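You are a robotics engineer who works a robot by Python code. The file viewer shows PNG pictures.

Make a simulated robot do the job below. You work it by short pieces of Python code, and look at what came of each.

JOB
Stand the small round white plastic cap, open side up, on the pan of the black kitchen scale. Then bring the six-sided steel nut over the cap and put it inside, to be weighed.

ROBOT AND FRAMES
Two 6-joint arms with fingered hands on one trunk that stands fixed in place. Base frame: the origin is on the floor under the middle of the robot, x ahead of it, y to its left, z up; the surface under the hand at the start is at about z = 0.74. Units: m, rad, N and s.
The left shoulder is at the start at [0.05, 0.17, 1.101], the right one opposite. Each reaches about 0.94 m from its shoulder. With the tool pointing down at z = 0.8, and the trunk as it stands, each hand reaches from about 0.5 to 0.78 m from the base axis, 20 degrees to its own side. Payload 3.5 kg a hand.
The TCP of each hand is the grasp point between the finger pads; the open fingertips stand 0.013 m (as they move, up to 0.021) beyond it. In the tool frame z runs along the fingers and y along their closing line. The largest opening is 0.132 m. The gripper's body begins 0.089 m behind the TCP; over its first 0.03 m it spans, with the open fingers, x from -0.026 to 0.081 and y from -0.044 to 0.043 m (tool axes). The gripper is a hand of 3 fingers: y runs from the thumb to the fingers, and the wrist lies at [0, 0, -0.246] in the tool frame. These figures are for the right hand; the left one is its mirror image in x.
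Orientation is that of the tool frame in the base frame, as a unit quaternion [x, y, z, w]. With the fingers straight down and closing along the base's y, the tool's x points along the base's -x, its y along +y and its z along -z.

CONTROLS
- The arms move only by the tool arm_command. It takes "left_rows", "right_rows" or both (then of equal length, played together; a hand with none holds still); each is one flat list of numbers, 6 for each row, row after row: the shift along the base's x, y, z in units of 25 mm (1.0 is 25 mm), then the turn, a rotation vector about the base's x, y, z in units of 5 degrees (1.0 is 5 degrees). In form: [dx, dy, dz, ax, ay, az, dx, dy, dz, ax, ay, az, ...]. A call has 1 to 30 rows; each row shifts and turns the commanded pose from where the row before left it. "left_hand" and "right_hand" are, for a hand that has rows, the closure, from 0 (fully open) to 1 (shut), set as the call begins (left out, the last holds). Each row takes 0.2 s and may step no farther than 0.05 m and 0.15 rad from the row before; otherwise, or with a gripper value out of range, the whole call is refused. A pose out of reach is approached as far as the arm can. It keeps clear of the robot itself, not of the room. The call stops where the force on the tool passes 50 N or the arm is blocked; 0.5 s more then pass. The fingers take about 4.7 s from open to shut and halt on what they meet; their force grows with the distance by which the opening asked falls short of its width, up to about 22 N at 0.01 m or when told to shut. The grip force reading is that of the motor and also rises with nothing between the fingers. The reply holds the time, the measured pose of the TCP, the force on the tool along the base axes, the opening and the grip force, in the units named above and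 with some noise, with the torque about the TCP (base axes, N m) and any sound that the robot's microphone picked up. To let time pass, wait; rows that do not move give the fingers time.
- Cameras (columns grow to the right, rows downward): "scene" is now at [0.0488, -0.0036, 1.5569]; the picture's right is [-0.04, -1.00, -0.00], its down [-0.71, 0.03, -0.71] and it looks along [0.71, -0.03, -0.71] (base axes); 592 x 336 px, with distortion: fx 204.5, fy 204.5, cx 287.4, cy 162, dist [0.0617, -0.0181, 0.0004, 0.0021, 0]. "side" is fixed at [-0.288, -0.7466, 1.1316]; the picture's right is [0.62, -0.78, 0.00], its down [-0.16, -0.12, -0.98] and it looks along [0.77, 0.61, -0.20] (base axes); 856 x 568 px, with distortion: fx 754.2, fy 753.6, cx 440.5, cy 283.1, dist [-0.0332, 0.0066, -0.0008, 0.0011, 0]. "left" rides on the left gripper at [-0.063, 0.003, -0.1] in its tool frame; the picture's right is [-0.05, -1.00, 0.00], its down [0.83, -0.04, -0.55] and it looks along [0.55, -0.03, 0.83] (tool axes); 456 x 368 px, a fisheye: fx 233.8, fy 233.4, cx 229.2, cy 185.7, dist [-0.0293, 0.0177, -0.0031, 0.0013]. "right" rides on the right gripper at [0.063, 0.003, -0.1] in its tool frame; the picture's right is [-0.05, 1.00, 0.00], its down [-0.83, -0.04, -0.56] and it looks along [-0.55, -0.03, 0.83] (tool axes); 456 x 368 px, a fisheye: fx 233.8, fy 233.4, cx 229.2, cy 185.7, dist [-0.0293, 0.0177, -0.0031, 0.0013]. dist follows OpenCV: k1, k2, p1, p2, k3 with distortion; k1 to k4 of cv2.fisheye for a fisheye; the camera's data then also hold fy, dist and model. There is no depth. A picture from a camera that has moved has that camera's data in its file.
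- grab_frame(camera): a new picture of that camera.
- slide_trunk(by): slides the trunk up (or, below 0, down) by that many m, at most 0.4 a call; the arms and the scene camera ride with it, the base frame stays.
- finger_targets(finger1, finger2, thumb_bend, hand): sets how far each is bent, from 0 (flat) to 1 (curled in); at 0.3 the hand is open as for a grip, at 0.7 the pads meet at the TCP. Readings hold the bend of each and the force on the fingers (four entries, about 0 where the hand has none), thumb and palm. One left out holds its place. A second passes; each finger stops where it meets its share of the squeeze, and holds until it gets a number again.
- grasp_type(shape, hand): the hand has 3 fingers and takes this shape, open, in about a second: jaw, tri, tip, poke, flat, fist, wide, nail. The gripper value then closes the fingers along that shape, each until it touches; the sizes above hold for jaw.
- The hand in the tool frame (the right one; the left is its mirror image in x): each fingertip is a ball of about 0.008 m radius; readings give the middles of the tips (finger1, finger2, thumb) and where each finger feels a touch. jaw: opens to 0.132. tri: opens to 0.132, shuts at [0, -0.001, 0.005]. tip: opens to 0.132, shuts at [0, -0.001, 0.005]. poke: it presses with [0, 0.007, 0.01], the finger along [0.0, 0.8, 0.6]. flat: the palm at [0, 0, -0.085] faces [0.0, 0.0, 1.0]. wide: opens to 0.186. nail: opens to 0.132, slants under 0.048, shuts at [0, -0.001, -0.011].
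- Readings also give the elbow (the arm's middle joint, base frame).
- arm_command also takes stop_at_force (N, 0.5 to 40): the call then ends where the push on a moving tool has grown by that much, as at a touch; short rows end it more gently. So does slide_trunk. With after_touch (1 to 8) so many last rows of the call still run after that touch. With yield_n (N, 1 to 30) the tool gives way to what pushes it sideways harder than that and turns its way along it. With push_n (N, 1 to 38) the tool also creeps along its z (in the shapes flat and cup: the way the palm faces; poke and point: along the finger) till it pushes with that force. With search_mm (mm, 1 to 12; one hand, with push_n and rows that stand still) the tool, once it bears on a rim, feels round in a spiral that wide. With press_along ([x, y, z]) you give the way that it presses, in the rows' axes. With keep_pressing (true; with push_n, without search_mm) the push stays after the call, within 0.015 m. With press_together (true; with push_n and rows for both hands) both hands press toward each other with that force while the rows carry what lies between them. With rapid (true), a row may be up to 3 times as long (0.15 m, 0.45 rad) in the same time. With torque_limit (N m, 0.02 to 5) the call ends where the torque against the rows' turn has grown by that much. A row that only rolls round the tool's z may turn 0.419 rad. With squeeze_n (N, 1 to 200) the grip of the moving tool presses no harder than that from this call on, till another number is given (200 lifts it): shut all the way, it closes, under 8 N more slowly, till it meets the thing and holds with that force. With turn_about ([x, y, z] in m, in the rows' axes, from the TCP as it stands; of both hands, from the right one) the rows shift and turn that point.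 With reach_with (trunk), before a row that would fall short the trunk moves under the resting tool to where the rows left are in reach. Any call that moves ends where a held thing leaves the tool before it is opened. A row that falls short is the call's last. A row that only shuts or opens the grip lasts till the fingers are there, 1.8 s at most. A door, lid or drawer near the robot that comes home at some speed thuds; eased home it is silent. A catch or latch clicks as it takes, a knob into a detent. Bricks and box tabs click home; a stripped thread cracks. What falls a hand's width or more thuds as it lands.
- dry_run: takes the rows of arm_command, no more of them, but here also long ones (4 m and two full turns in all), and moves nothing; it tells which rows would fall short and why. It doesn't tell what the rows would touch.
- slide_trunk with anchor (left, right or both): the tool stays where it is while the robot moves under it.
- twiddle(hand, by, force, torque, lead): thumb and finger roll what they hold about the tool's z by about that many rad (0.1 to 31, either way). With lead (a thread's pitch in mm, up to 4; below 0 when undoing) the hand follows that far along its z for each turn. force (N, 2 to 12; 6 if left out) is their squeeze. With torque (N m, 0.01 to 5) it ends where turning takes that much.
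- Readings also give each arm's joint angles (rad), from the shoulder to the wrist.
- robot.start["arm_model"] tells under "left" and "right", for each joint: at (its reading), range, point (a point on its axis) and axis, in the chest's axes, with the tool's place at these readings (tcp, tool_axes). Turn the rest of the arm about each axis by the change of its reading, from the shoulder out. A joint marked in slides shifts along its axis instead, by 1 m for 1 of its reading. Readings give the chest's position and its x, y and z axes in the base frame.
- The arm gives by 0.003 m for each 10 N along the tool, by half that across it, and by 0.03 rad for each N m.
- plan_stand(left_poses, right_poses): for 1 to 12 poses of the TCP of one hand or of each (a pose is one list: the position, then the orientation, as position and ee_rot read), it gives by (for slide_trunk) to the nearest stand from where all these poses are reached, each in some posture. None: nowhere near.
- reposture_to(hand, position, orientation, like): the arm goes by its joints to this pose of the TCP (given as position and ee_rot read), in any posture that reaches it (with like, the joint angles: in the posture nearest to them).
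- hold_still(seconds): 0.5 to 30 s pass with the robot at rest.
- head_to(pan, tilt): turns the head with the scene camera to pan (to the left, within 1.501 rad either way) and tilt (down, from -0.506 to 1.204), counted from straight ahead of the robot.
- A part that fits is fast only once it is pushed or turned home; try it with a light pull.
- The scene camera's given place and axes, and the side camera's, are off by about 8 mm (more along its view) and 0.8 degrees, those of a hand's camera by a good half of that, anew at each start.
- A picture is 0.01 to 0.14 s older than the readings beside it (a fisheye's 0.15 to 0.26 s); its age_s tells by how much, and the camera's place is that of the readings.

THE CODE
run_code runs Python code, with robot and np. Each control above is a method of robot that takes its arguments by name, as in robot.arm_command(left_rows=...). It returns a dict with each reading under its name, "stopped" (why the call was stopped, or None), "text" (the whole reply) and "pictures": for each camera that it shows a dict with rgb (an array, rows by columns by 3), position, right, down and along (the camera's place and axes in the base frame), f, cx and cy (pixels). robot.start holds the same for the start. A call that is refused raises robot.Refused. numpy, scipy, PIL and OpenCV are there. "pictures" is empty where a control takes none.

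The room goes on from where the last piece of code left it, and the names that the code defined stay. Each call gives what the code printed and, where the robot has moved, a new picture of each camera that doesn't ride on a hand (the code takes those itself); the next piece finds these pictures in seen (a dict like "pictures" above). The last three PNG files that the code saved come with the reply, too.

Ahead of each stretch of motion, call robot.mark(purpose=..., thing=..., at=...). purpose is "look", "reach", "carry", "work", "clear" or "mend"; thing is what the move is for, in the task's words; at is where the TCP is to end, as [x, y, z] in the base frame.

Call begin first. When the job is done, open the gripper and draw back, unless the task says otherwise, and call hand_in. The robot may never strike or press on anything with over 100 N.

Request:
begin()

```text
The code runs in /workdir/runs/start0.
time_s: 0.0
left_position: [0.6375, 0.2034, 1.008]
left_ee_rot: [0.0, 1.0, 0.001, -0.001]
left_wrist_force: [0.7, -0.4, -0.8]
left_wrist_torque: [0.02, -0.02, -0.02]
left_gripper_width: 0.1318
left_gripper_force: 0.0
left_shape: jaw
left_bend: [0.3, 0.3, 0.3]
left_finger forces: [0.0, 0.1, 0.1, 0.0, 0.0, 0.0]
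left_fingertips: [[-0.0122, 0.0732, 0.0055], [0.0122, 0.0736, 0.0047], [-0.0005, -0.075, 0.0039]]
left_joint angles: [0.058, 1.826, 0.0, 0.188, 0.0, -1.826, 1.513]
left_elbow: [0.5416, 0.1977, 1.2318]
right_position: [0.4619, -0.3445, 1.0221]
right_ee_rot: [-0.001, 1.0, 0.0, 0.0]
right_wrist_force: [-0.6, 0.1, 0.0]
right_wrist_torque: [0.0, -0.03, 0.0]
right_gripper_width: 0.1318
right_gripper_force: 0.0
right_shape: jaw
right_bend: [0.3, 0.3, 0.3]
right_finger forces: [0.0, 0.0, 0.0, 0.1, 0.0, 0.0]
right_fingertips: [[0.0123, 0.0739, 0.0052], [-0.0127, 0.0743, 0.0052], [0.0, -0.075, 0.0041]]
right_joint angles: [0.4, 1.929, 0.0, 0.059, 0.0, -1.929, -1.97]
right_elbow: [0.3783, -0.307, 1.2336]
trunk travel left (down, up): [-0.586, 0.124]
chest position: [0.0009, 0.0005, 1.0999]
chest axes: [[1.0, -0.0002, -0.0001], [0.0002, 1.0, 0.0002], [0.0001, -0.0002, 1.0]]
head pan, tilt: [-0.038, 0.785]
at 0 s; pictures: scene, side
```

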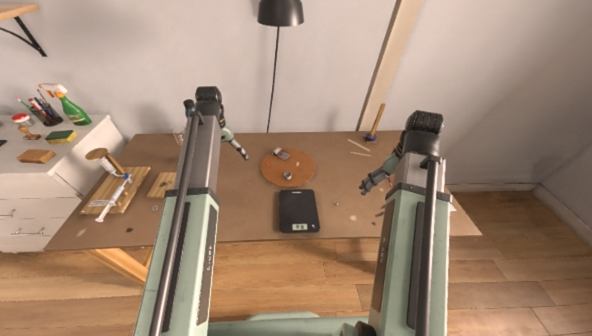

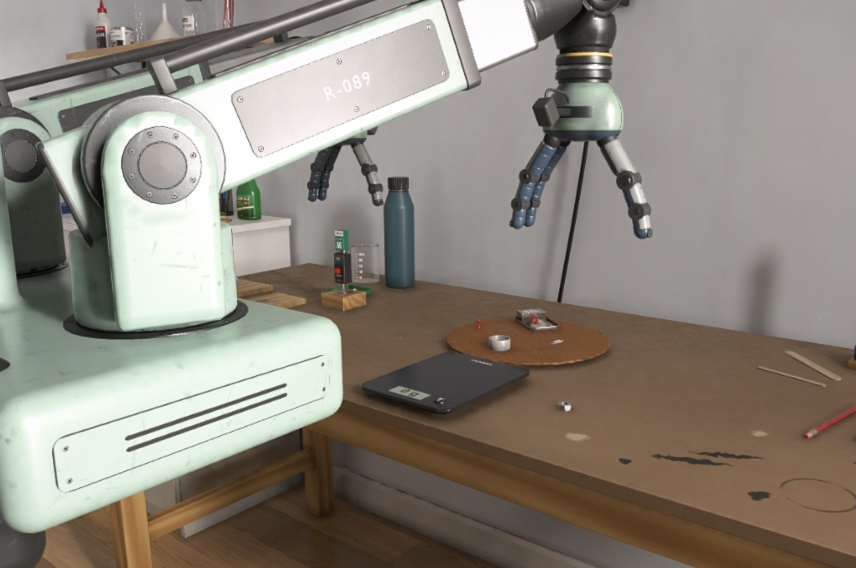

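```python
import cv2, json
from PIL import Image
print(robot.start.keys())
print({k:v for k,v in robot.start.items() if k not in ('pictures','text')})
P={}
for c in ['scene','side','left','right']:
    r=robot.grab_frame(camera=c)
    P[c]=r['pictures'][c]
    print(c,{k:v for k,v in P[c].items() if k!='rgb'})
def crop(p,box,s,name):
    im=Image.fromarray(p['rgb']).crop(box)
    im=im.resize((im.width*s,im.height*s),Image.BICUBIC); im.save(name)
crop(P['scene'],(220,120,400,250),6,'a.png')
crop(P['side'],(340,280,640,450),4,'b.png')
Image.fromarray(np.hstack([P['left']['rgb'],P['right']['rgb']])).resize((1824,736),Image.BICUBIC).save('c.png')
```

```text
dict_keys(['stopped', 'text', 'time_s', 'left_position', 'left_ee_rot', 'left_wrist_force', 'left_wrist_torque', 'left_gripper_width', 'left_gripper_force', 'left_shape', 'left_bend', 'left_finger forces', 'left_fingertips', 'left_joint angles', 'left_elbow', 'right_position', 'right_ee_rot', 'right_wrist_force', 'right_wrist_torque', 'right_gripper_width', 'right_gripper_force', 'right_shape', 'right_bend', 'right_finger forces', 'right_fingertips', 'right_joint angles', 'right_elbow', 'trunk travel left (down, up)', 'chest position', 'chest axes', 'head pan, tilt', 'pictures', 'arm_model'])
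{'stopped': None, 'time_s': 0.0, 'left_position': [0.6375, 0.2034, 1.008], 'left_ee_rot': [0.0, 1.0, 0.001, -0.001], 'left_wrist_force': [0.7, -0.4, -0.8], 'left_wrist_torque': [0.02, -0.02, -0.02], 'left_gripper_width': 0.1318, 'left_gripper_force': 0.0, 'left_shape': 'jaw', 'left_bend': [0.3, 0.3, 0.3], 'left_finger forces': [0.0, 0.1, 0.1, 0.0, 0.0, 0.0], 'left_fingertips': [[-0.0122, 0.0732, 0.0055], [0.0122, 0.0736, 0.0047], [-0.0005, -0.075, 0.0039]], 'left_joint angles': [0.058, 1.826, 0.0, 0.188, 0.0, -1.826, 1.513], 'left_elbow': [0.5416, 0.1977, 1.2318], 'right_position': [0.4619, -0.3445, 1.0221], 'right_ee_rot': [-0.001, 1.0, 0.0, 0.0], 'right_wrist_force': [-0.6, 0.1, 0.0], 'right_wrist_torque': [0.0, -0.03, 0.0], 'right_gripper_width': 0.1318, 'right_gripper_force': 0.0, 'right_shape': 'jaw', 'right_bend': [0.3, 0.3, 0.3], 'right_finger forces': [0.0, 0.0, 0.0, 0.1, 0.0, 0.0], 'right_fingertips': [[0.0123, 0.0739, 0.0052], [-0.0127, 0.0743, 0.0052], [0.0, -0.075, 0.0041]], 'right_joint angles': [0.4, 1.929, 0.0, 0.059, 0.0, -1.929, -1.97], 'right_elbow': [0.3783, -0.307, 1.2336], 'trunk travel left (down, up)': [-0.586, 0.124], 'chest position': [0.0009, 0.0005, 1.0999], 'chest axes': [[1.0, -0.0002, -0.0001], [0.0002, 1.0, 0.0002], [0.0001, -0.0002, 1.0]], 'head pan, tilt': [-0.038, 0.785], 'arm_model': {'left': {'at': [0.05742, 1.82649, 0.00017, 0.18832, -0.00087, -1.82579, 1.51337], 'range': [[-1.8675, 1.8675], [0.66323, 2.40855], [0.0, 0.0], [0.0, 0.27925], [-2.86234, 2.86234], [-2.00713, 2.00713], [-3.00197, 3.00197]], 'point': [[0.0499, 0.1702, -0.1293], [0.0499, 0.1702, 0.0007], [0.3396, 0.1869, 0.0766], [0.5409, 0.1985, 0.1293], [0.5409, 0.1985, 0.1293], [0.6375, 0.204, 0.1546], [0.6375, 0.2041, 0.0896]], 'axis': [[-0.0001, 0.0002, 1.0], [0.0575, -0.9983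, 0.0002], [0.0, 0.0, 0.0], [0.9659, 0.0556, 0.253], [-0.9659, -0.0556, -0.253], [0.0577, -0.9983, -0.0006], [-0.0007, -0.0007, 1.0]], 'slides': [False, False, False, True, False, False, False], 'tcp': [0.6376, 0.2042, -0.0918], 'tool_axes': [[-1.0, -0.0003, -0.0007], [-0.0003, 1.0, 0.0007], [0.0007, 0.0007, -1.0]]}, 'right': {'at': [0.39951, 1.92911, 0.0, 0.05864, 0.0, -1.92911, -1.97013], 'range': [[-1.8675, 1.8675], [0.66323, 2.40855], [0.0, 0.0], [0.0, 0.27925], [-2.86234, 2.86234], [-2.00713, 2.00713], [-3.00197, 3.00197]], 'point': [[0.0499, -0.1698, -0.1293], [0.0499, -0.1698, 0.0007], [0.3087, -0.2791, 0.106], [0.3765, -0.3078, 0.1336], [0.3765, -0.3078, 0.1336], [0.4628, -0.3442, 0.1687], [0.4628, -0.3442, 0.1037]], 'axis': [[0.0001, -0.0002, -1.0], [-0.389, -0.9212, 0.0001], [0.0, 0.0, 0.0], [0.8627, -0.3643, 0.3509], [0.8627, -0.3643, 0.3509], [-0.389, -0.9212, 0.0001], [0.0001, -0.0002, -1.0]], 'slides': [False, False, False, True, False, False, False], 'tcp': [0.4628, -0.3442, -0.0777], 'tool_axes': [[-1.0, 0.0002, -0.0001], [0.0002, 1.0, -0.0002], [0.0001, -0.0002, -1.0]]}}}
scene {'position': array([ 0.0488, -0.0036,  1.5569]), 'right': array([-3.880e-02, -9.992e-01, -2.000e-04]), 'down': array([-0.7073,  0.0275, -0.7064]), 'along': array([ 0.7059, -0.0273, -0.7078]), 'f': 204.5, 'cx': 287.4, 'cy': 162.0, 'fy': 204.5, 'dist': array([ 0.0617, -0.0181,  0.0004,  0.0021,  0.    ]), 'model': 'radial', 'age_s': 0.021}
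side {'position': array([-0.288 , -0.7466,  1.1316]), 'right': array([ 0.6224, -0.7827,  0.    ]), 'down': array([-0.1563, -0.1243, -0.9799]), 'along': array([ 0.767 ,  0.6098, -0.1997]), 'f': 754.2, 'cx': 440.5, 'cy': 283.1, 'fy': 753.6, 'dist': array([-0.0332,  0.0066, -0.0008,  0.0011,  0.    ]), 'model': 'radial', 'age_s': 0.02}
left {'position': array([0.6979, 0.2059, 1.1081]), 'right': array([ 0.0526, -0.9986, -0.001 ]), 'down': array([-0.8311, -0.0443,  0.5543]), 'along': array([-0.5536, -0.0284, -0.8322]), 'f': 233.8, 'cx': 229.2, 'cy': 185.7, 'fy': 233.4, 'dist': array([-0.0293,  0.0177, -0.0031,  0.0013]), 'model': 'fisheye', 'age_s': 0.198}
right {'position': array([ 0.402 , -0.3404,  1.1215]), 'right': array([ 5.370e-02,  9.985e-01, -5.000e-04]), 'down': array([ 0.8298, -0.0443,  0.5562]), 'along': array([ 0.5555, -0.0302, -0.831 ]), 'f': 233.8, 'cx': 229.2, 'cy': 185.7, 'fy': 233.4, 'dist': array([-0.0293,  0.0177, -0.0031,  0.0013]), 'model': 'fisheye', 'age_s': 0.225}
at 0 s; pictures: a.png, b.png, c.png
```

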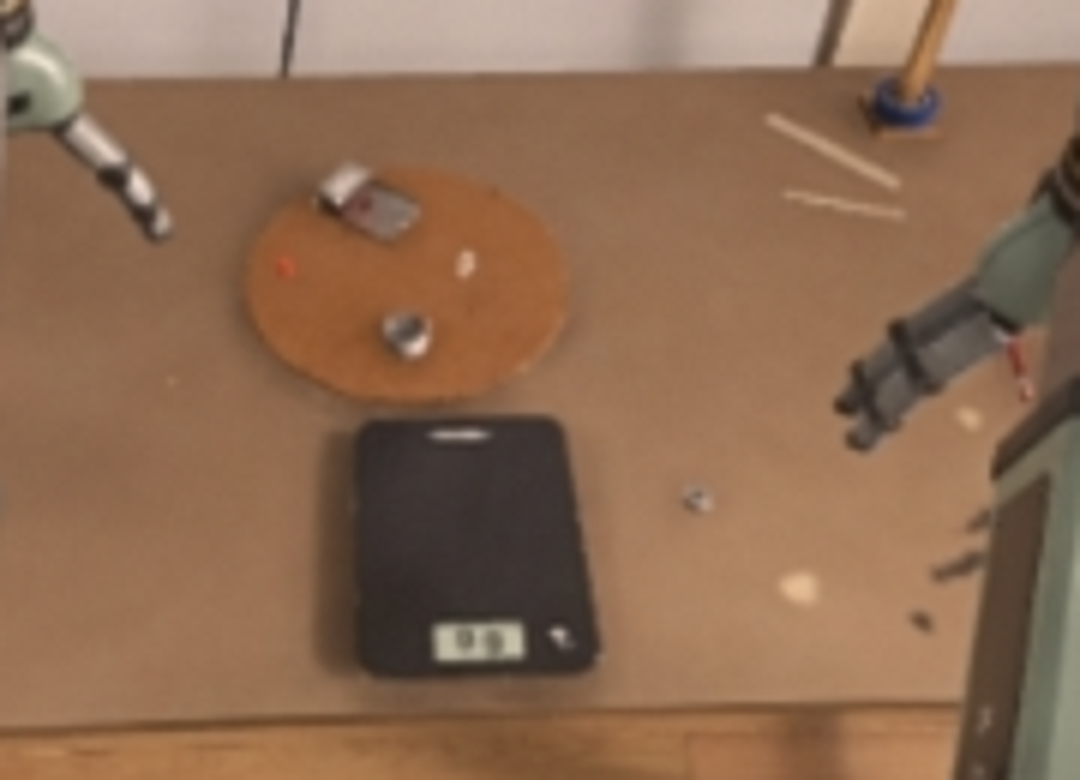

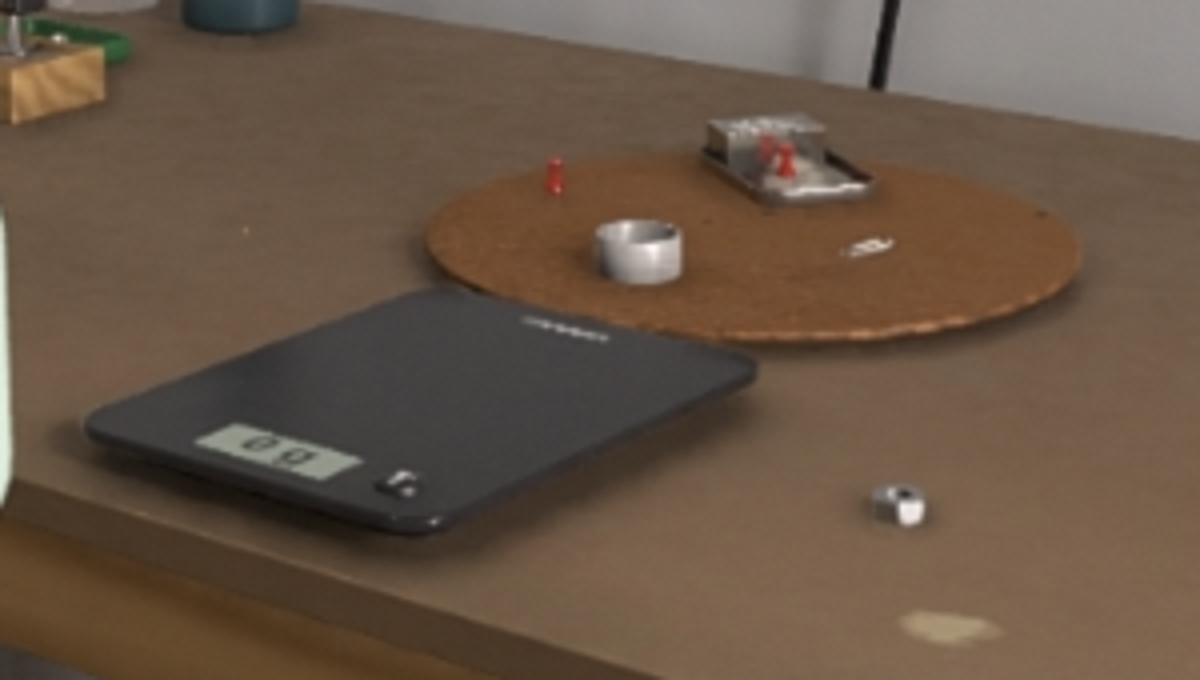

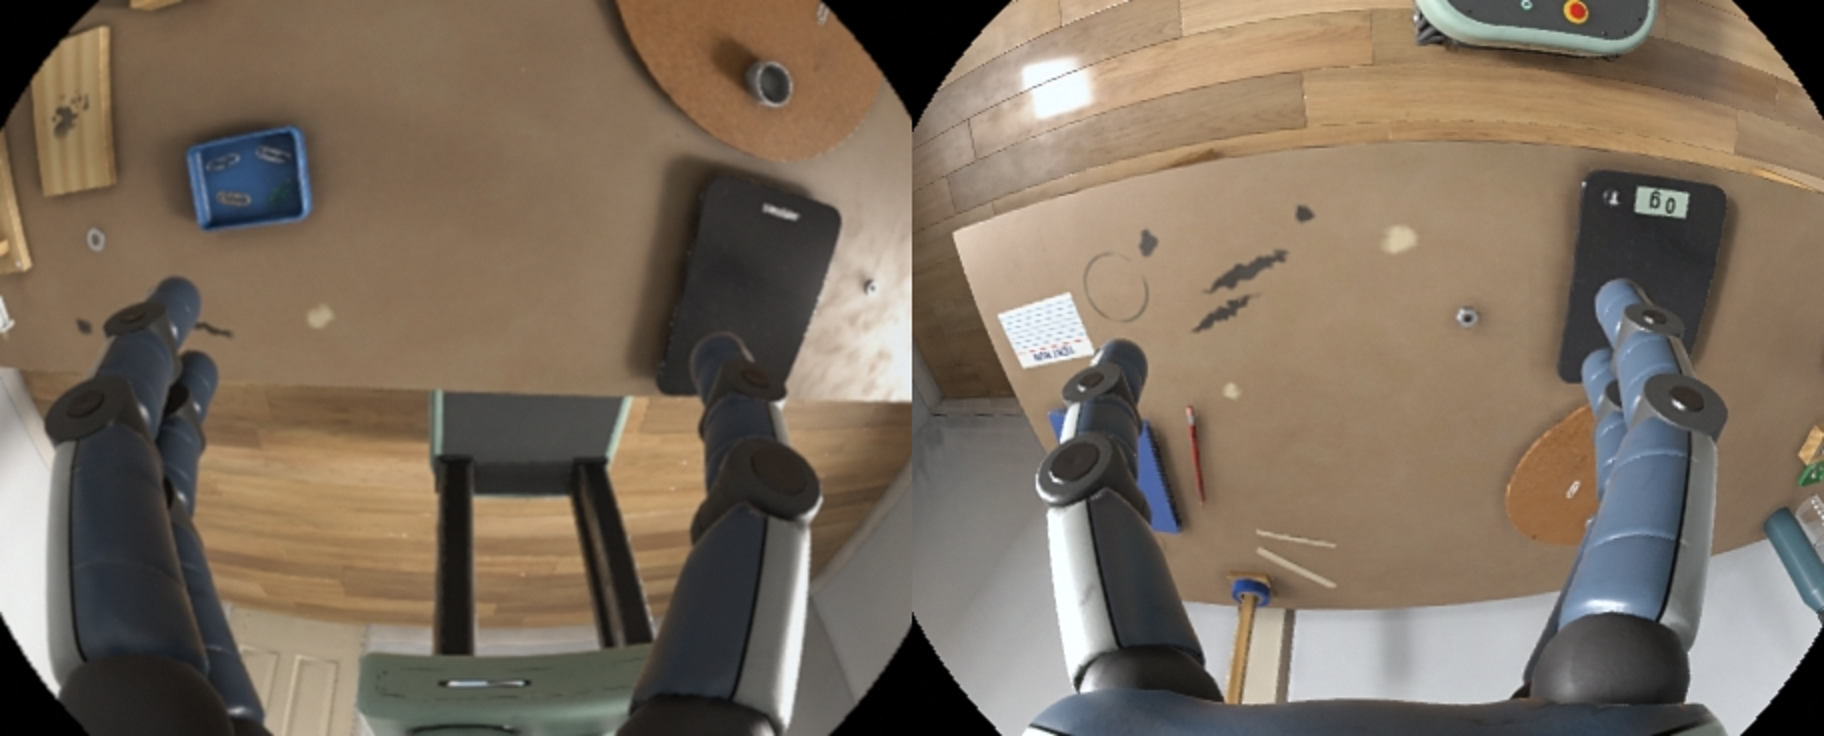

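```python
from scipy.spatial.transform import Rotation as R
def Kof(p): return np.array([[p['f'],0,p['cx']],[0,p['fy'],p['cy']],[0,0,1.]])
def ray(p,u,v):
    pt=np.array([[[u,v]]],float)
    if p['model']=='fisheye': n=cv2.fisheye.undistortPoints(pt,Kof(p),np.array(p['dist'],float))[0,0]
    else: n=cv2.undistortPoints(pt,Kof(p),np.array(p['dist'],float))[0,0]
    d=n[0]*np.array(p['right'])+n[1]*np.array(p['down'])+np.array(p['along'])
    return np.array(p['position']),d/np.linalg.norm(d)
def proj(p,X):
    X=np.atleast_2d(X)-np.array(p['position'])
    C=np.stack([X@p['right'],X@p['down'],X@p['along']],1)
    if p['model']=='fisheye': uv,_=cv2.fisheye.projectPoints(C.reshape(-1,1,3),np.zeros(3),np.zeros(3),Kof(p),np.array(p['dist'],float))
    else: uv,_=cv2.projectPoints(C.reshape(-1,1,3),np.zeros(3),np.zeros(3),Kof(p),np.array(p['dist'],float))
    return uv.reshape(-1,2)
def onz(p,u,v,z):
    o,d=ray(p,u,v); return o+d*(z-o[2])/d[2]
def tri(obs):
    A=np.zeros((3,3));b=np.zeros(3);rs=[ray(*o) for o in obs]
    for o,d in rs:
        M=np.eye(3)-np.outer(d,d);A+=M;b+=M@o
    X=np.linalg.solve(A,b)
    return X,[np.linalg.norm(np.cross(X-o,d)) for o,d in rs]
def avg(cam,n=8):
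    ps=[robot.grab_frame(camera=cam)['pictures'][cam] for _ in range(n)]
    p=dict(ps[-1]); p['rgb']=np.mean([q['rgb'].astype(float) for q in ps],0).round().astype(np.uint8)
    for k in ['position','right','down','along']: p[k]=np.mean([q[k] for q in ps],0)
    return p
def zoom(p,u,v,h,s):
    u=int(round(u));v=int(round(v))
    im=Image.fromarray(p['rgb']).crop((u-h,v-h,u+h,v+h))
    return np.array(im.resize((2*h*s,2*h*s),Image.BICUBIC))
P0={c:avg(c) for c in ['scene','side','left','right']}
Image.fromarray(np.hstack([zoom(P0['scene'],288,176,20,14),zoom(P0['side'],500,343,20,14),zoom(P0['left'],385,42,20,14)])).save('a.png')
Image.fromarray(np.hstack([zoom(P0['scene'],336,203,20,14),zoom(P0['side'],565,406,20,14),zoom(P0['right'],278,158,20,14)])).save('b.png')
Image.fromarray(P0['scene']['rgb']).resize((1776,1008),Image.BICUBIC).save('c.png')
```

```text
at 0 s; pictures: a.png, b.png, c.png
```

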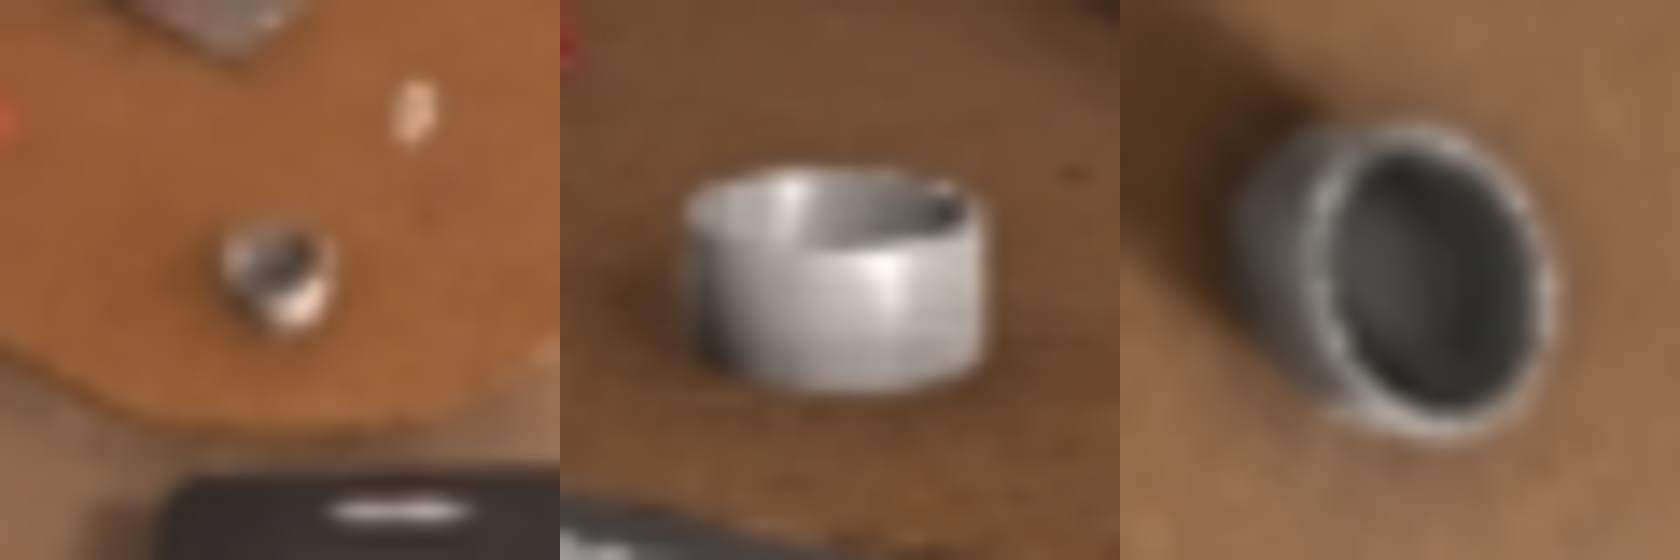

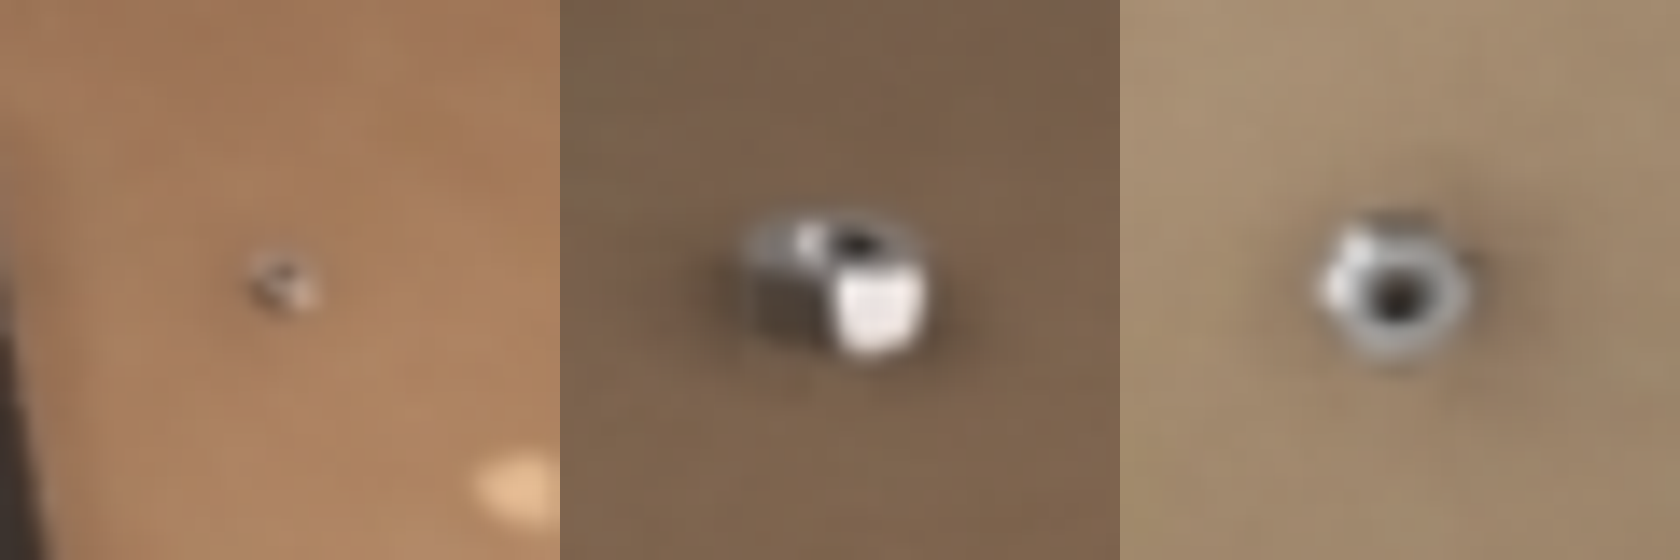

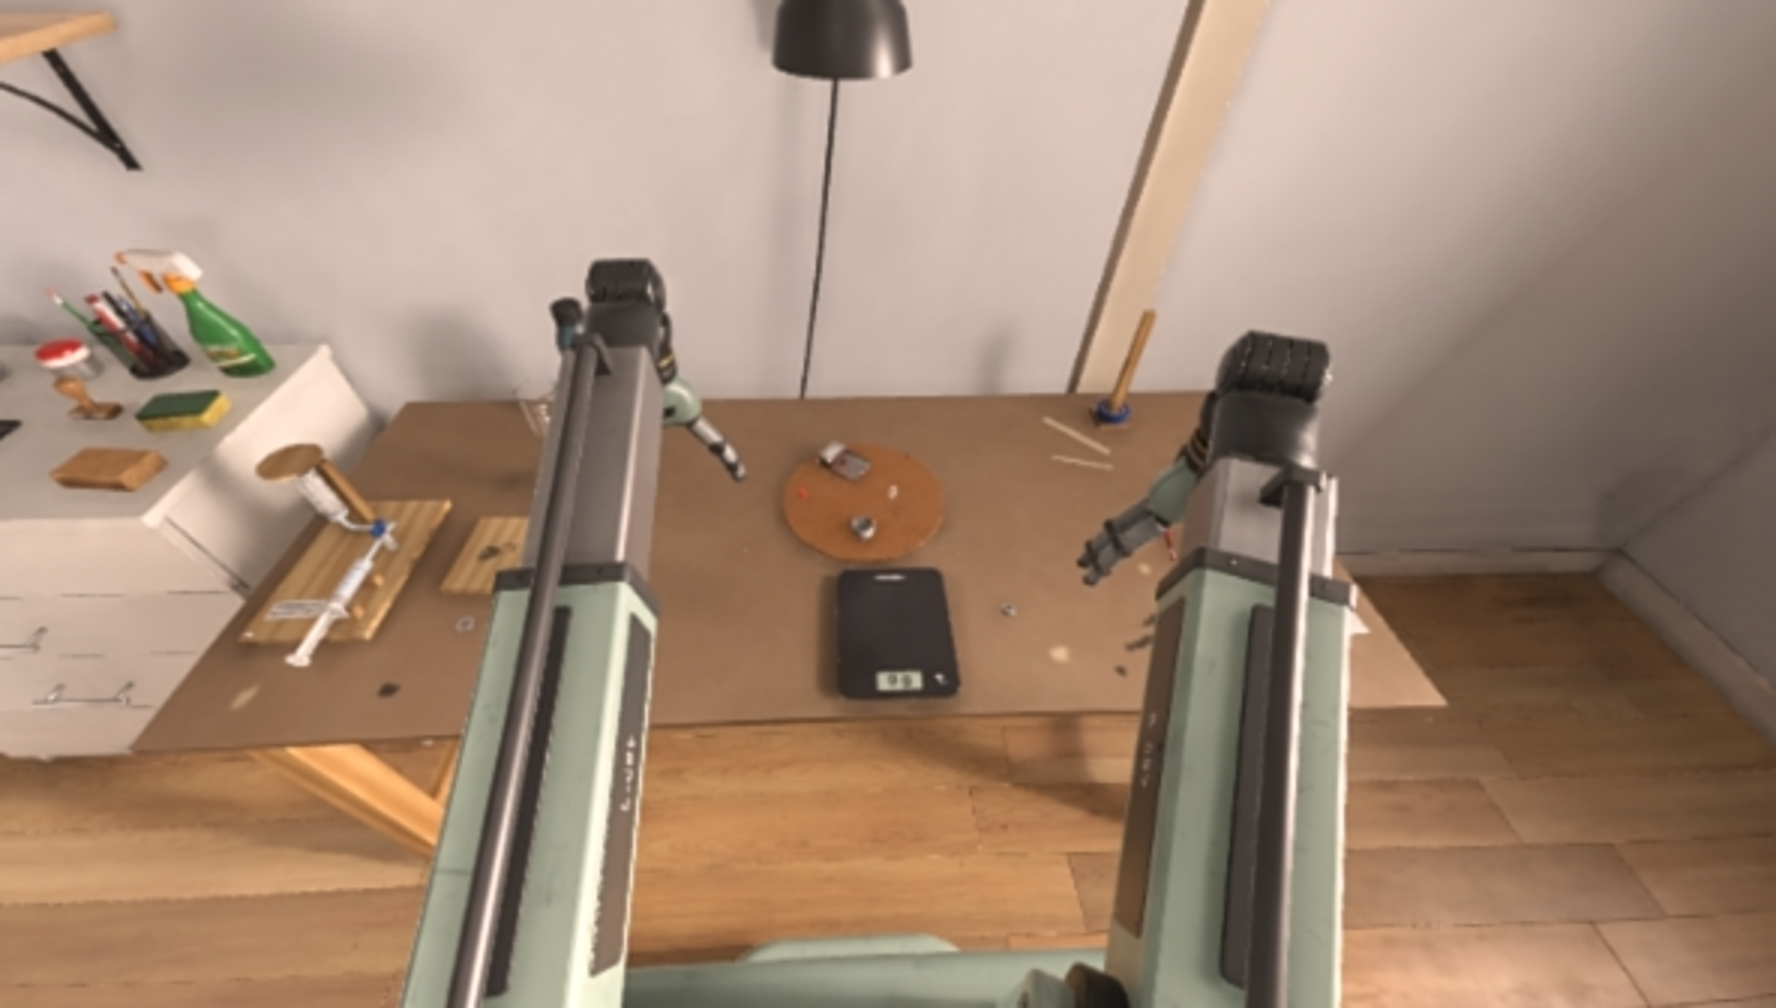

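```python
def zp(u0,v0,h,s,x,y): return (u0-h+(x%(2*h*s))/s-0.5, v0-h+y/s-0.5)
capo=[(P0['scene'],*zp(288,176,20,14,277,262)),(P0['side'],*zp(500,343,20,14,835,210)),(P0['left'],*zp(385,42,20,14,1430,283))]
print('cap rim',tri(capo))
for i in range(3): print(tri([capo[i],capo[(i+1)%3]]))
nuto=[(P0['scene'],*zp(336,203,20,14,283,275)),(P0['side'],*zp(565,406,20,14,835,243)),(P0['right'],*zp(278,158,20,14,1400,297))]
print('nut top',tri(nuto))
for i in range(3): print(tri([nuto[i],nuto[(i+1)%3]]))
X=tri(capo)[0]; d=(X-P0['side']['position'])@P0['side']['along']; print('cap dia',d*(985-688)/14/754,'h',d*(392-252)/14/754)
X=tri(nuto)[0]; d=(X-P0['side']['position'])@P0['side']['along']; print('nut dia',d*(925-745)/14/754,'h',d*(355-270)/14/754)
crop(P0['side'],(350,335,540,425),9,'a.png')
crop(P0['right'],(300,70,430,200),8,'b.png')
crop(P0['left'],(310,70,450,210),8,'c.png')
```

```text
cap rim (array([ 0.75691843, -0.03619587,  0.77244031]), [np.float64(0.01208418172715628), np.float64(0.00948794682001623), np.float64(0.00274771821287942)])
(array([ 0.75360194, -0.03647988,  0.77335392]), [np.float64(0.0107187435783981), np.float64(0.010718743578397966)])
(array([ 0.76109038, -0.03872777,  0.77618595]), [np.float64(0.0034389689275220376), np.float64(0.00343896892752219)])
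(array([ 0.75532498, -0.0345056 ,  0.76733402]), [np.float64(0.007290239041585399), np.float64(0.00729023904158549)])
nut top (array([ 0.59349507, -0.25860467,  0.75093403]), [np.float64(0.013314645127882748), np.float64(0.009371771804198936), np.float64(0.00558010729766403)])
(array([ 0.59091228, -0.25597571,  0.75245772]), [np.float64(0.011092283925747046), np.float64(0.01109228392574719)])
(array([ 0.59042129, -0.26610098,  0.76142388]), [np.float64(0.00026651927416104223), np.float64(0.0002665192741608139)])
(array([ 0.60919621, -0.25794727,  0.71646322]), [np.float64(0.004178843513071194), np.float64(0.004178843513071305)])
cap dia 0.036755890164190584 h 0.01732600883160499
nut dia 0.017899483551044083 h 0.00845253389910415
at 0 s; pictures: a.png, b.png, c.png
```

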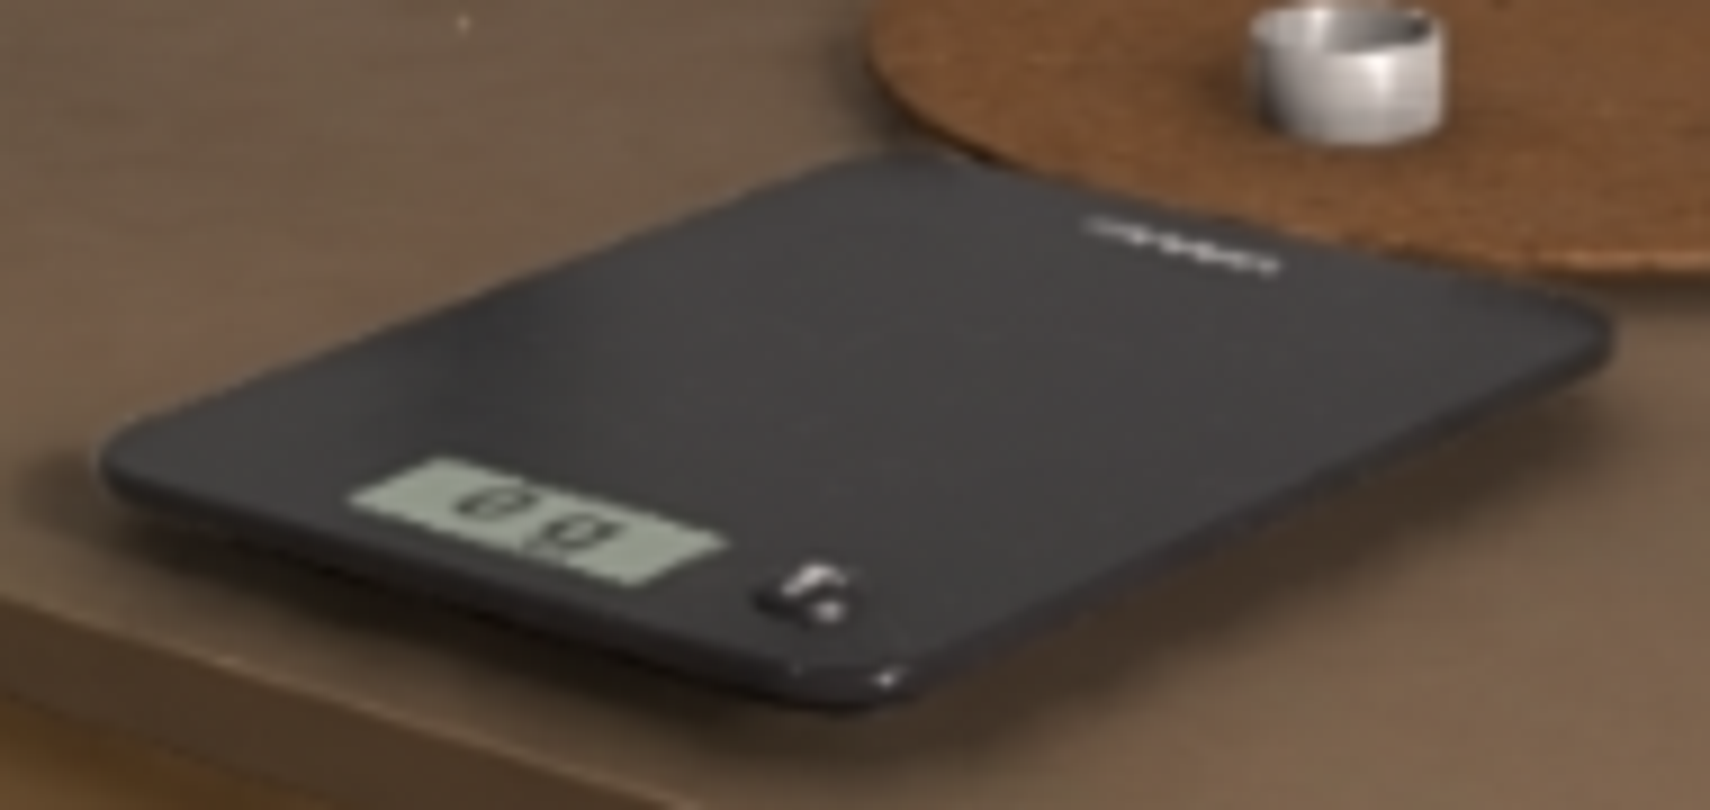

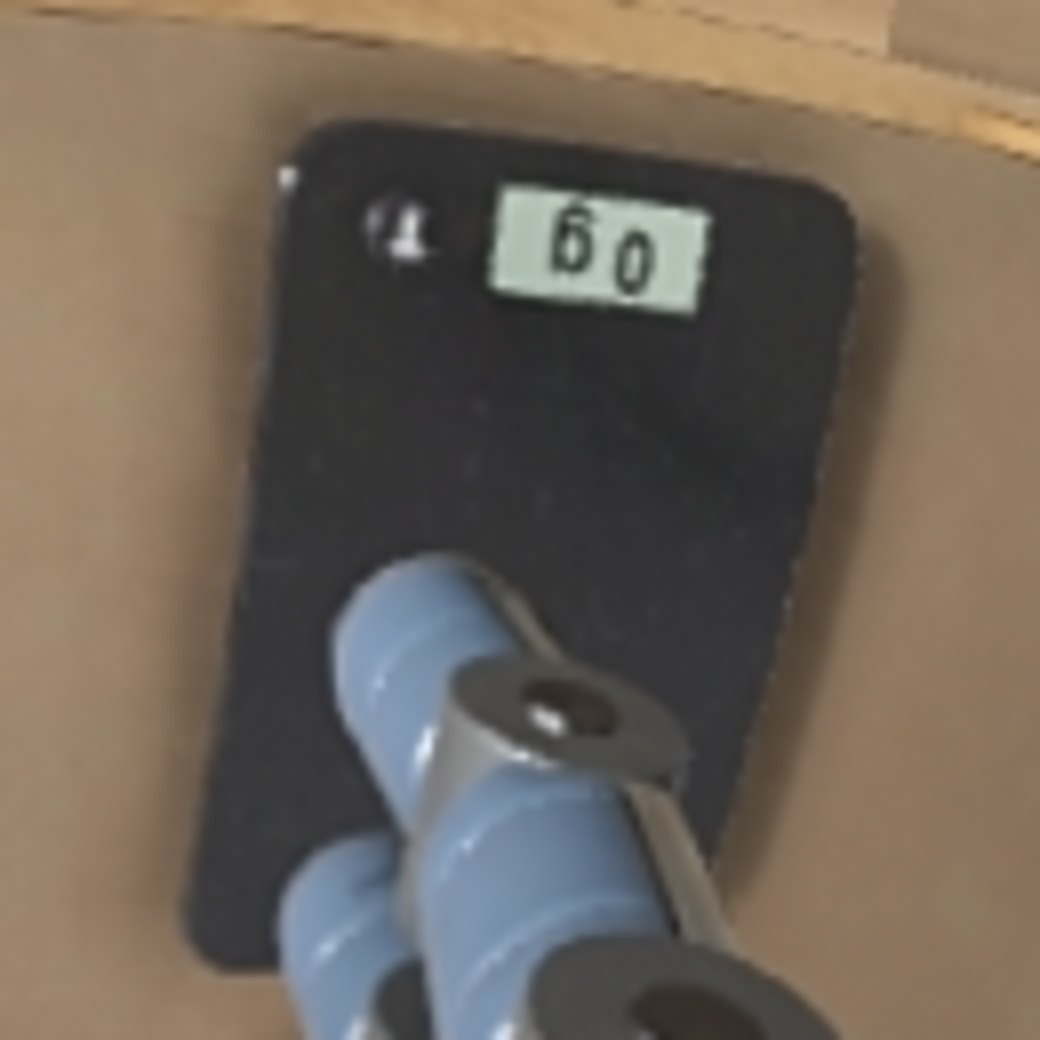

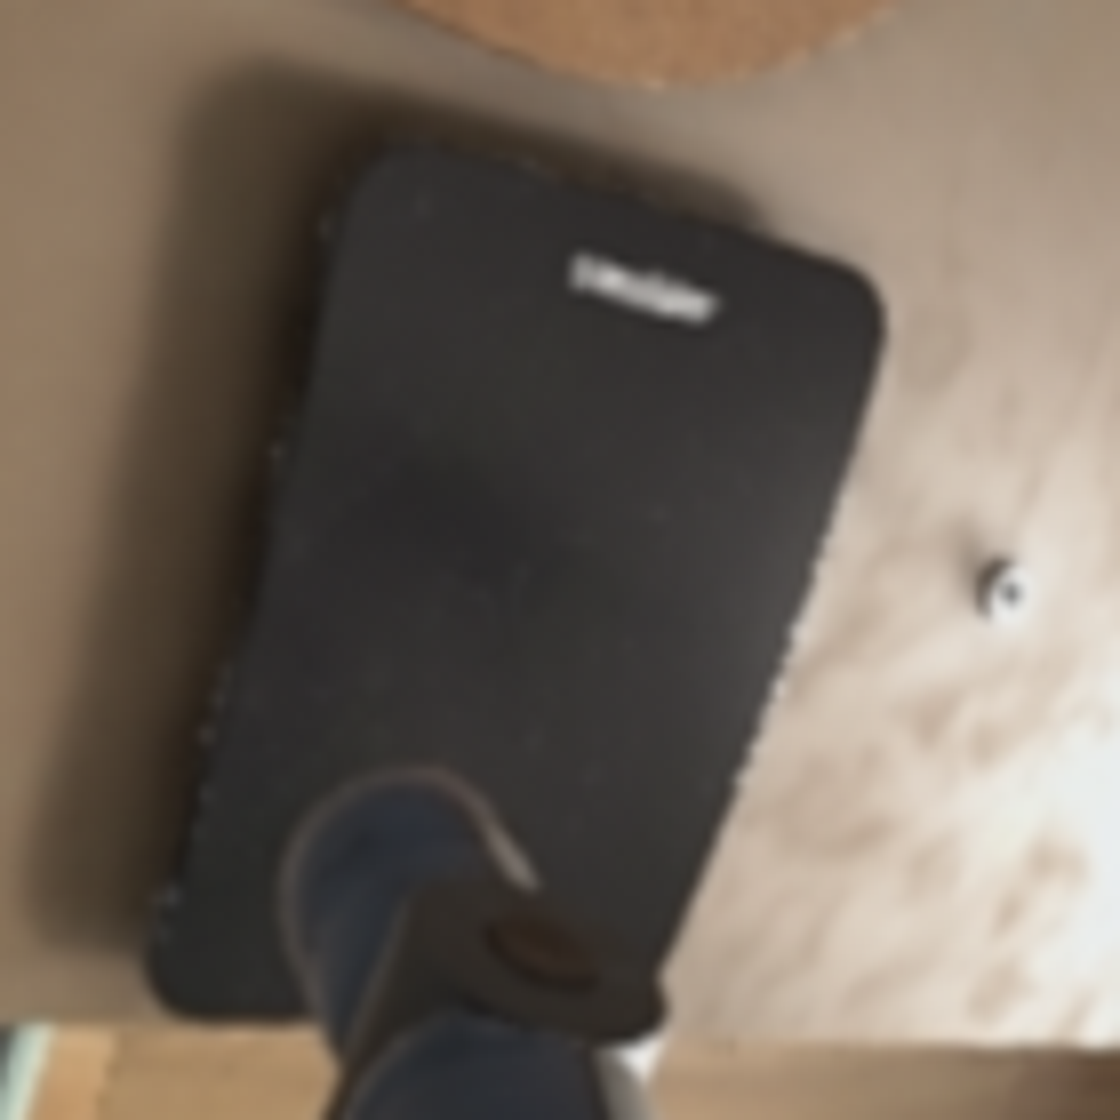

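```python
from scipy.optimize import least_squares
V={k+'0':(k,P0[k]) for k in P0}
def cp(x0,y0,s,x,y): return (x0+x/s-.5,y0+y/s-.5)
OB={}
OB['cap']={'scene0':capo[0][1:],'side0':capo[1][1:],'left0':capo[2][1:]}
OB['nut']={'scene0':nuto[0][1:],'side0':nuto[1][1:],'right0':nuto[2][1:],'left0':cp(310,70,8,1010,593)}
OB['dFL']={'side0':cp(350,335,9,435,458),'right0':cp(300,70,8,696,316),'scene0':cp(220,120,6,434,623)}
OB['dFR']={'side0':cp(350,335,9,729,541),'right0':cp(300,70,8,490,290),'scene0':cp(220,120,6,522,622)}
OB['dNR']={'side0':cp(350,335,9,642,587),'right0':cp(300,70,8,500,183),'scene0':cp(220,120,6,526,660)}
OB['dNL']={'side0':cp(350,335,9,345,500),'right0':cp(300,70,8,711,211),'scene0':cp(220,120,6,435,661)}
OB['logo']={'side0':cp(350,335,9,1182,246),'left0':cp(310,70,8,643,289),'scene0':cp(220,120,6,460,435)}
OB['stain']={'scene0':cp(220,120,6,799,588),'side0':cp(340,280,4,950,628),'right0':cp(0,0,2,1399-912,239)}
OB['clip']={'scene0':cp(220,120,6,465,263),'side0':cp(340,280,4,868,246),'right0':cp(0,0,2,1574-912,489),'left0':cp(0,0,2,823,13)}
OB['stain2']={'scene0':cp(220,120,6,967,417),'side0':(759,433),'right0':cp(0,0,2,1231-912,391)}
OB['spot']={'scene0':cp(220,120,6,921,621),'side0':(625,460.5),'right0':cp(0,0,2,1304-912,213)}
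OB['washer']={'scene0':cp(0,0,3,464,624),'left0':cp(0,0,2,96,239)}
OB['spotL']={'scene0':cp(0,0,3,388,690),'left0':cp(0,0,2,84,326)}
TABLE=['stain','stain2','spot','spotL']
CAMS=['scene','side','left','right']
def corr(p,e):
    Rm=np.stack([p['right'],p['down'],p['along']],1)
    q=dict(p); q['position']=p['position']+Rm@e[:3]
    R2=Rm@R.from_rotvec(e[3:]).as_matrix()
    q['right'],q['down'],q['along']=R2.T
    return q
def bundle():
    names=list(OB); X0=[tri([(V[v][1],*uv) for v,uv in OB[n].items()])[0] for n in names]
    vs=list(V)
    def unpack(x):
        E={c:x[6*i:6*i+6] for i,c in enumerate(CAMS)}
        X=dict(zip(names,x[25:25+3*len(names)].reshape(-1,3)))
        D=dict(zip(vs,x[25+3*len(names):].reshape(-1,6)))
        return E,x[24],X,D
    def res(x):
        E,zt,X,D=unpack(x); r=[]
        C={v:corr(V[v][1],E[V[v][0]]+D[v]) for v in V}
        for n in names:
            for v,uv in OB[n].items(): r+=list((proj(C[v],X[n])[0]-uv)/0.5)
        for c in CAMS:
            s=1 if c in('scene','side') else .55
            r+=list(E[c][:3]/(np.array([.005,.005,.008])*s))+list(E[c][3:]/(.009*s))
        for v in vs: r+=list(D[v][:3]/.0003)+list(D[v][3:]/.001)
        for n in TABLE: r.append((X[n][2]-zt)/.0005)
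        r.append((zt-.74)/.008)
        return np.array(r)
    s=least_squares(res,np.r_[np.zeros(24),.74,np.ravel(X0),np.zeros(6*len(vs))],loss='soft_l1',f_scale=2,x_scale=.001)
    E,zt,X,D=unpack(s.x); sd=unpack(np.sqrt(np.diag(np.linalg.inv(s.jac.T@s.jac))))
    print('cost',s.cost,'table',round(zt,4),round(sd[1],4))
    for c in CAMS: print(c,E[c].round(4))
    for n in names: print(n,X[n].round(4),sd[2][n].round(4),{v:(proj(corr(V[v][1],E[V[v][0]]+D[v]),X[n])[0]-uv).round(1).tolist() for v,uv in OB[n].items()})
    return E,zt,X
E,zt,X=bundle()
Rdown=R.from_quat([0,1,0,0])
def ori(lean=0,yaw=0): return R.from_euler('z',yaw,degrees=True)*R.from_euler('y',-lean,degrees=True)*Rdown
print(ori(10).apply([0,0,1]))
p0=np.array(robot.start['right_position'])
for lean in (0,6,8,10,12):
    d=(np.array([X['cap'][0],X['cap'][1],0.76])-p0)/.025
    print(lean,robot.dry_run(right_rows=[*d,0,-lean/5,0])['text'])
```

```text
cost 11.359744357199322 table 0.7405 0.0031
scene [ 0.0021 -0.0049  0.0029  0.0033  0.0069 -0.0085]
side [ 0.0028  0.0016  0.0021 -0.008  -0.0045  0.002 ]
left [-0.0011 -0.0006  0.003   0.0026 -0.0023  0.0034]
right [ 0.0001 -0.0008 -0.0052 -0.0006  0.0009  0.0011]
cap [ 0.7587 -0.0397  0.7662] [0.0032 0.0027 0.0037] {'scene0': [-0.1, 0.1], 'side0': [0.0, -0.0], 'left0': [0.0, -0.0]}
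nut [ 0.596  -0.2612  0.748 ] [0.0029 0.0027 0.0033] {'scene0': [-0.0, -0.1], 'side0': [0.3, -0.0], 'right0': [0.2, -0.1], 'left0': [-0.3, 0.1]}
dFL [ 0.4875 -0.0482  0.7568] [0.0028 0.0028 0.0035] {'side0': [0.4, 0.1], 'right0': [0.4, -0.2], 'scene0': [-0.3, 0.3]}
dFR [ 0.4864 -0.1105  0.7574] [0.0028 0.0026 0.0034] {'side0': [0.3, 0.0], 'right0': [0.3, -0.2], 'scene0': [-0.3, 0.2]}
dNR [ 0.4617 -0.1125  0.7577] [0.0027 0.0026 0.0034] {'side0': [-0.3, -0.0], 'right0': [-0.3, -0.0], 'scene0': [0.1, -0.7]}
dNL [ 0.4619 -0.0505  0.7576] [0.0028 0.0027 0.0035] {'side0': [-0.4, 0.0], 'right0': [-0.2, 0.1], 'scene0': [0.4, -0.5]}
logo [ 0.6504 -0.079   0.7577] [0.0029 0.0027 0.0035] {'side0': [0.1, -0.1], 'left0': [-0.1, 0.1], 'scene0': [-0.1, 0.1]}
stain [ 0.52   -0.3228  0.7403] [0.0027 0.0027 0.0031] {'scene0': [0.2, -0.2], 'side0': [-0.0, -0.2], 'right0': [-0.0, -0.1]}
clip [ 0.8495 -0.0999  0.7495] [0.0036 0.0028 0.0038] {'scene0': [0.3, 0.6], 'side0': [-0.6, 0.1], 'right0': [-0.4, 0.4], 'left0': [0.2, -0.2]}
stain2 [ 0.6717 -0.5023  0.7405] [0.0035 0.0032 0.0031] {'scene0': [0.2, 0.1], 'side0': [0.0, 0.1], 'right0': [0.2, 0.1]}
spot [ 0.4917 -0.4017  0.7405] [0.0027 0.0028 0.0031] {'scene0': [-0.0, -0.1], 'side0': [-0.1, 0.1], 'right0': [-0.1, 0.1]}
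washer [0.5986 0.5659 0.7422] [0.0035 0.0057 0.0044] {'scene0': [0.1, 0.1], 'left0': [-0.1, -0.0]}
spotL [0.4982 0.6252 0.7405] [0.0037 0.0056 0.0031] {'scene0': [-0.2, -0.0], 'left0': [0.2, -0.1]}
[ 0.17364818  0.         -0.98480775]
0 right hand would fall short: row 1 (row 1: joint 3 at its end (1 is at the shoulder); short by 0.039 m and 0.0 rad; no clear posture reaches the last pose from here; it does with the tool turned by [0.367, -0.367, 0.0] rad about the base axes; with reach_with the robot looks for a place from which the rows are in reach)
right fingertips at the last pose, as now bent (base frame): [[0.748, 0.034, 0.755], [0.772, 0.034, 0.755], [0.76, -0.115, 0.756]]
6 right hand would fall short: row 1 (row 1: joint 3 at its end (1 is at the shoulder); short by 0.007 m and 0.0 rad; the last pose is in reach with the trunk moved by -0.05 m; with reach_with the robot looks for a place from which the rows are in reach)
right fingertips at the last pose, as now bent (base frame): [[0.748, 0.034, 0.754], [0.772, 0.034, 0.757], [0.76, -0.115, 0.756]]
8 every row is in reach
right fingertips at the last pose, as now bent (base frame): [[0.749, 0.034, 0.754], [0.772, 0.034, 0.757], [0.76, -0.115, 0.756]]
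10 every row is in reach
right fingertips at the last pose, as now bent (base frame): [[0.749, 0.034, 0.753], [0.772, 0.034, 0.758], [0.76, -0.115, 0.756]]
12 every row is in reach
right fingertips at the last pose, as now bent (base frame): [[0.749, 0.034, 0.753], [0.773, 0.034, 0.758], [0.761, -0.115, 0.757]]
at 0 s; pictures: scene, side
```

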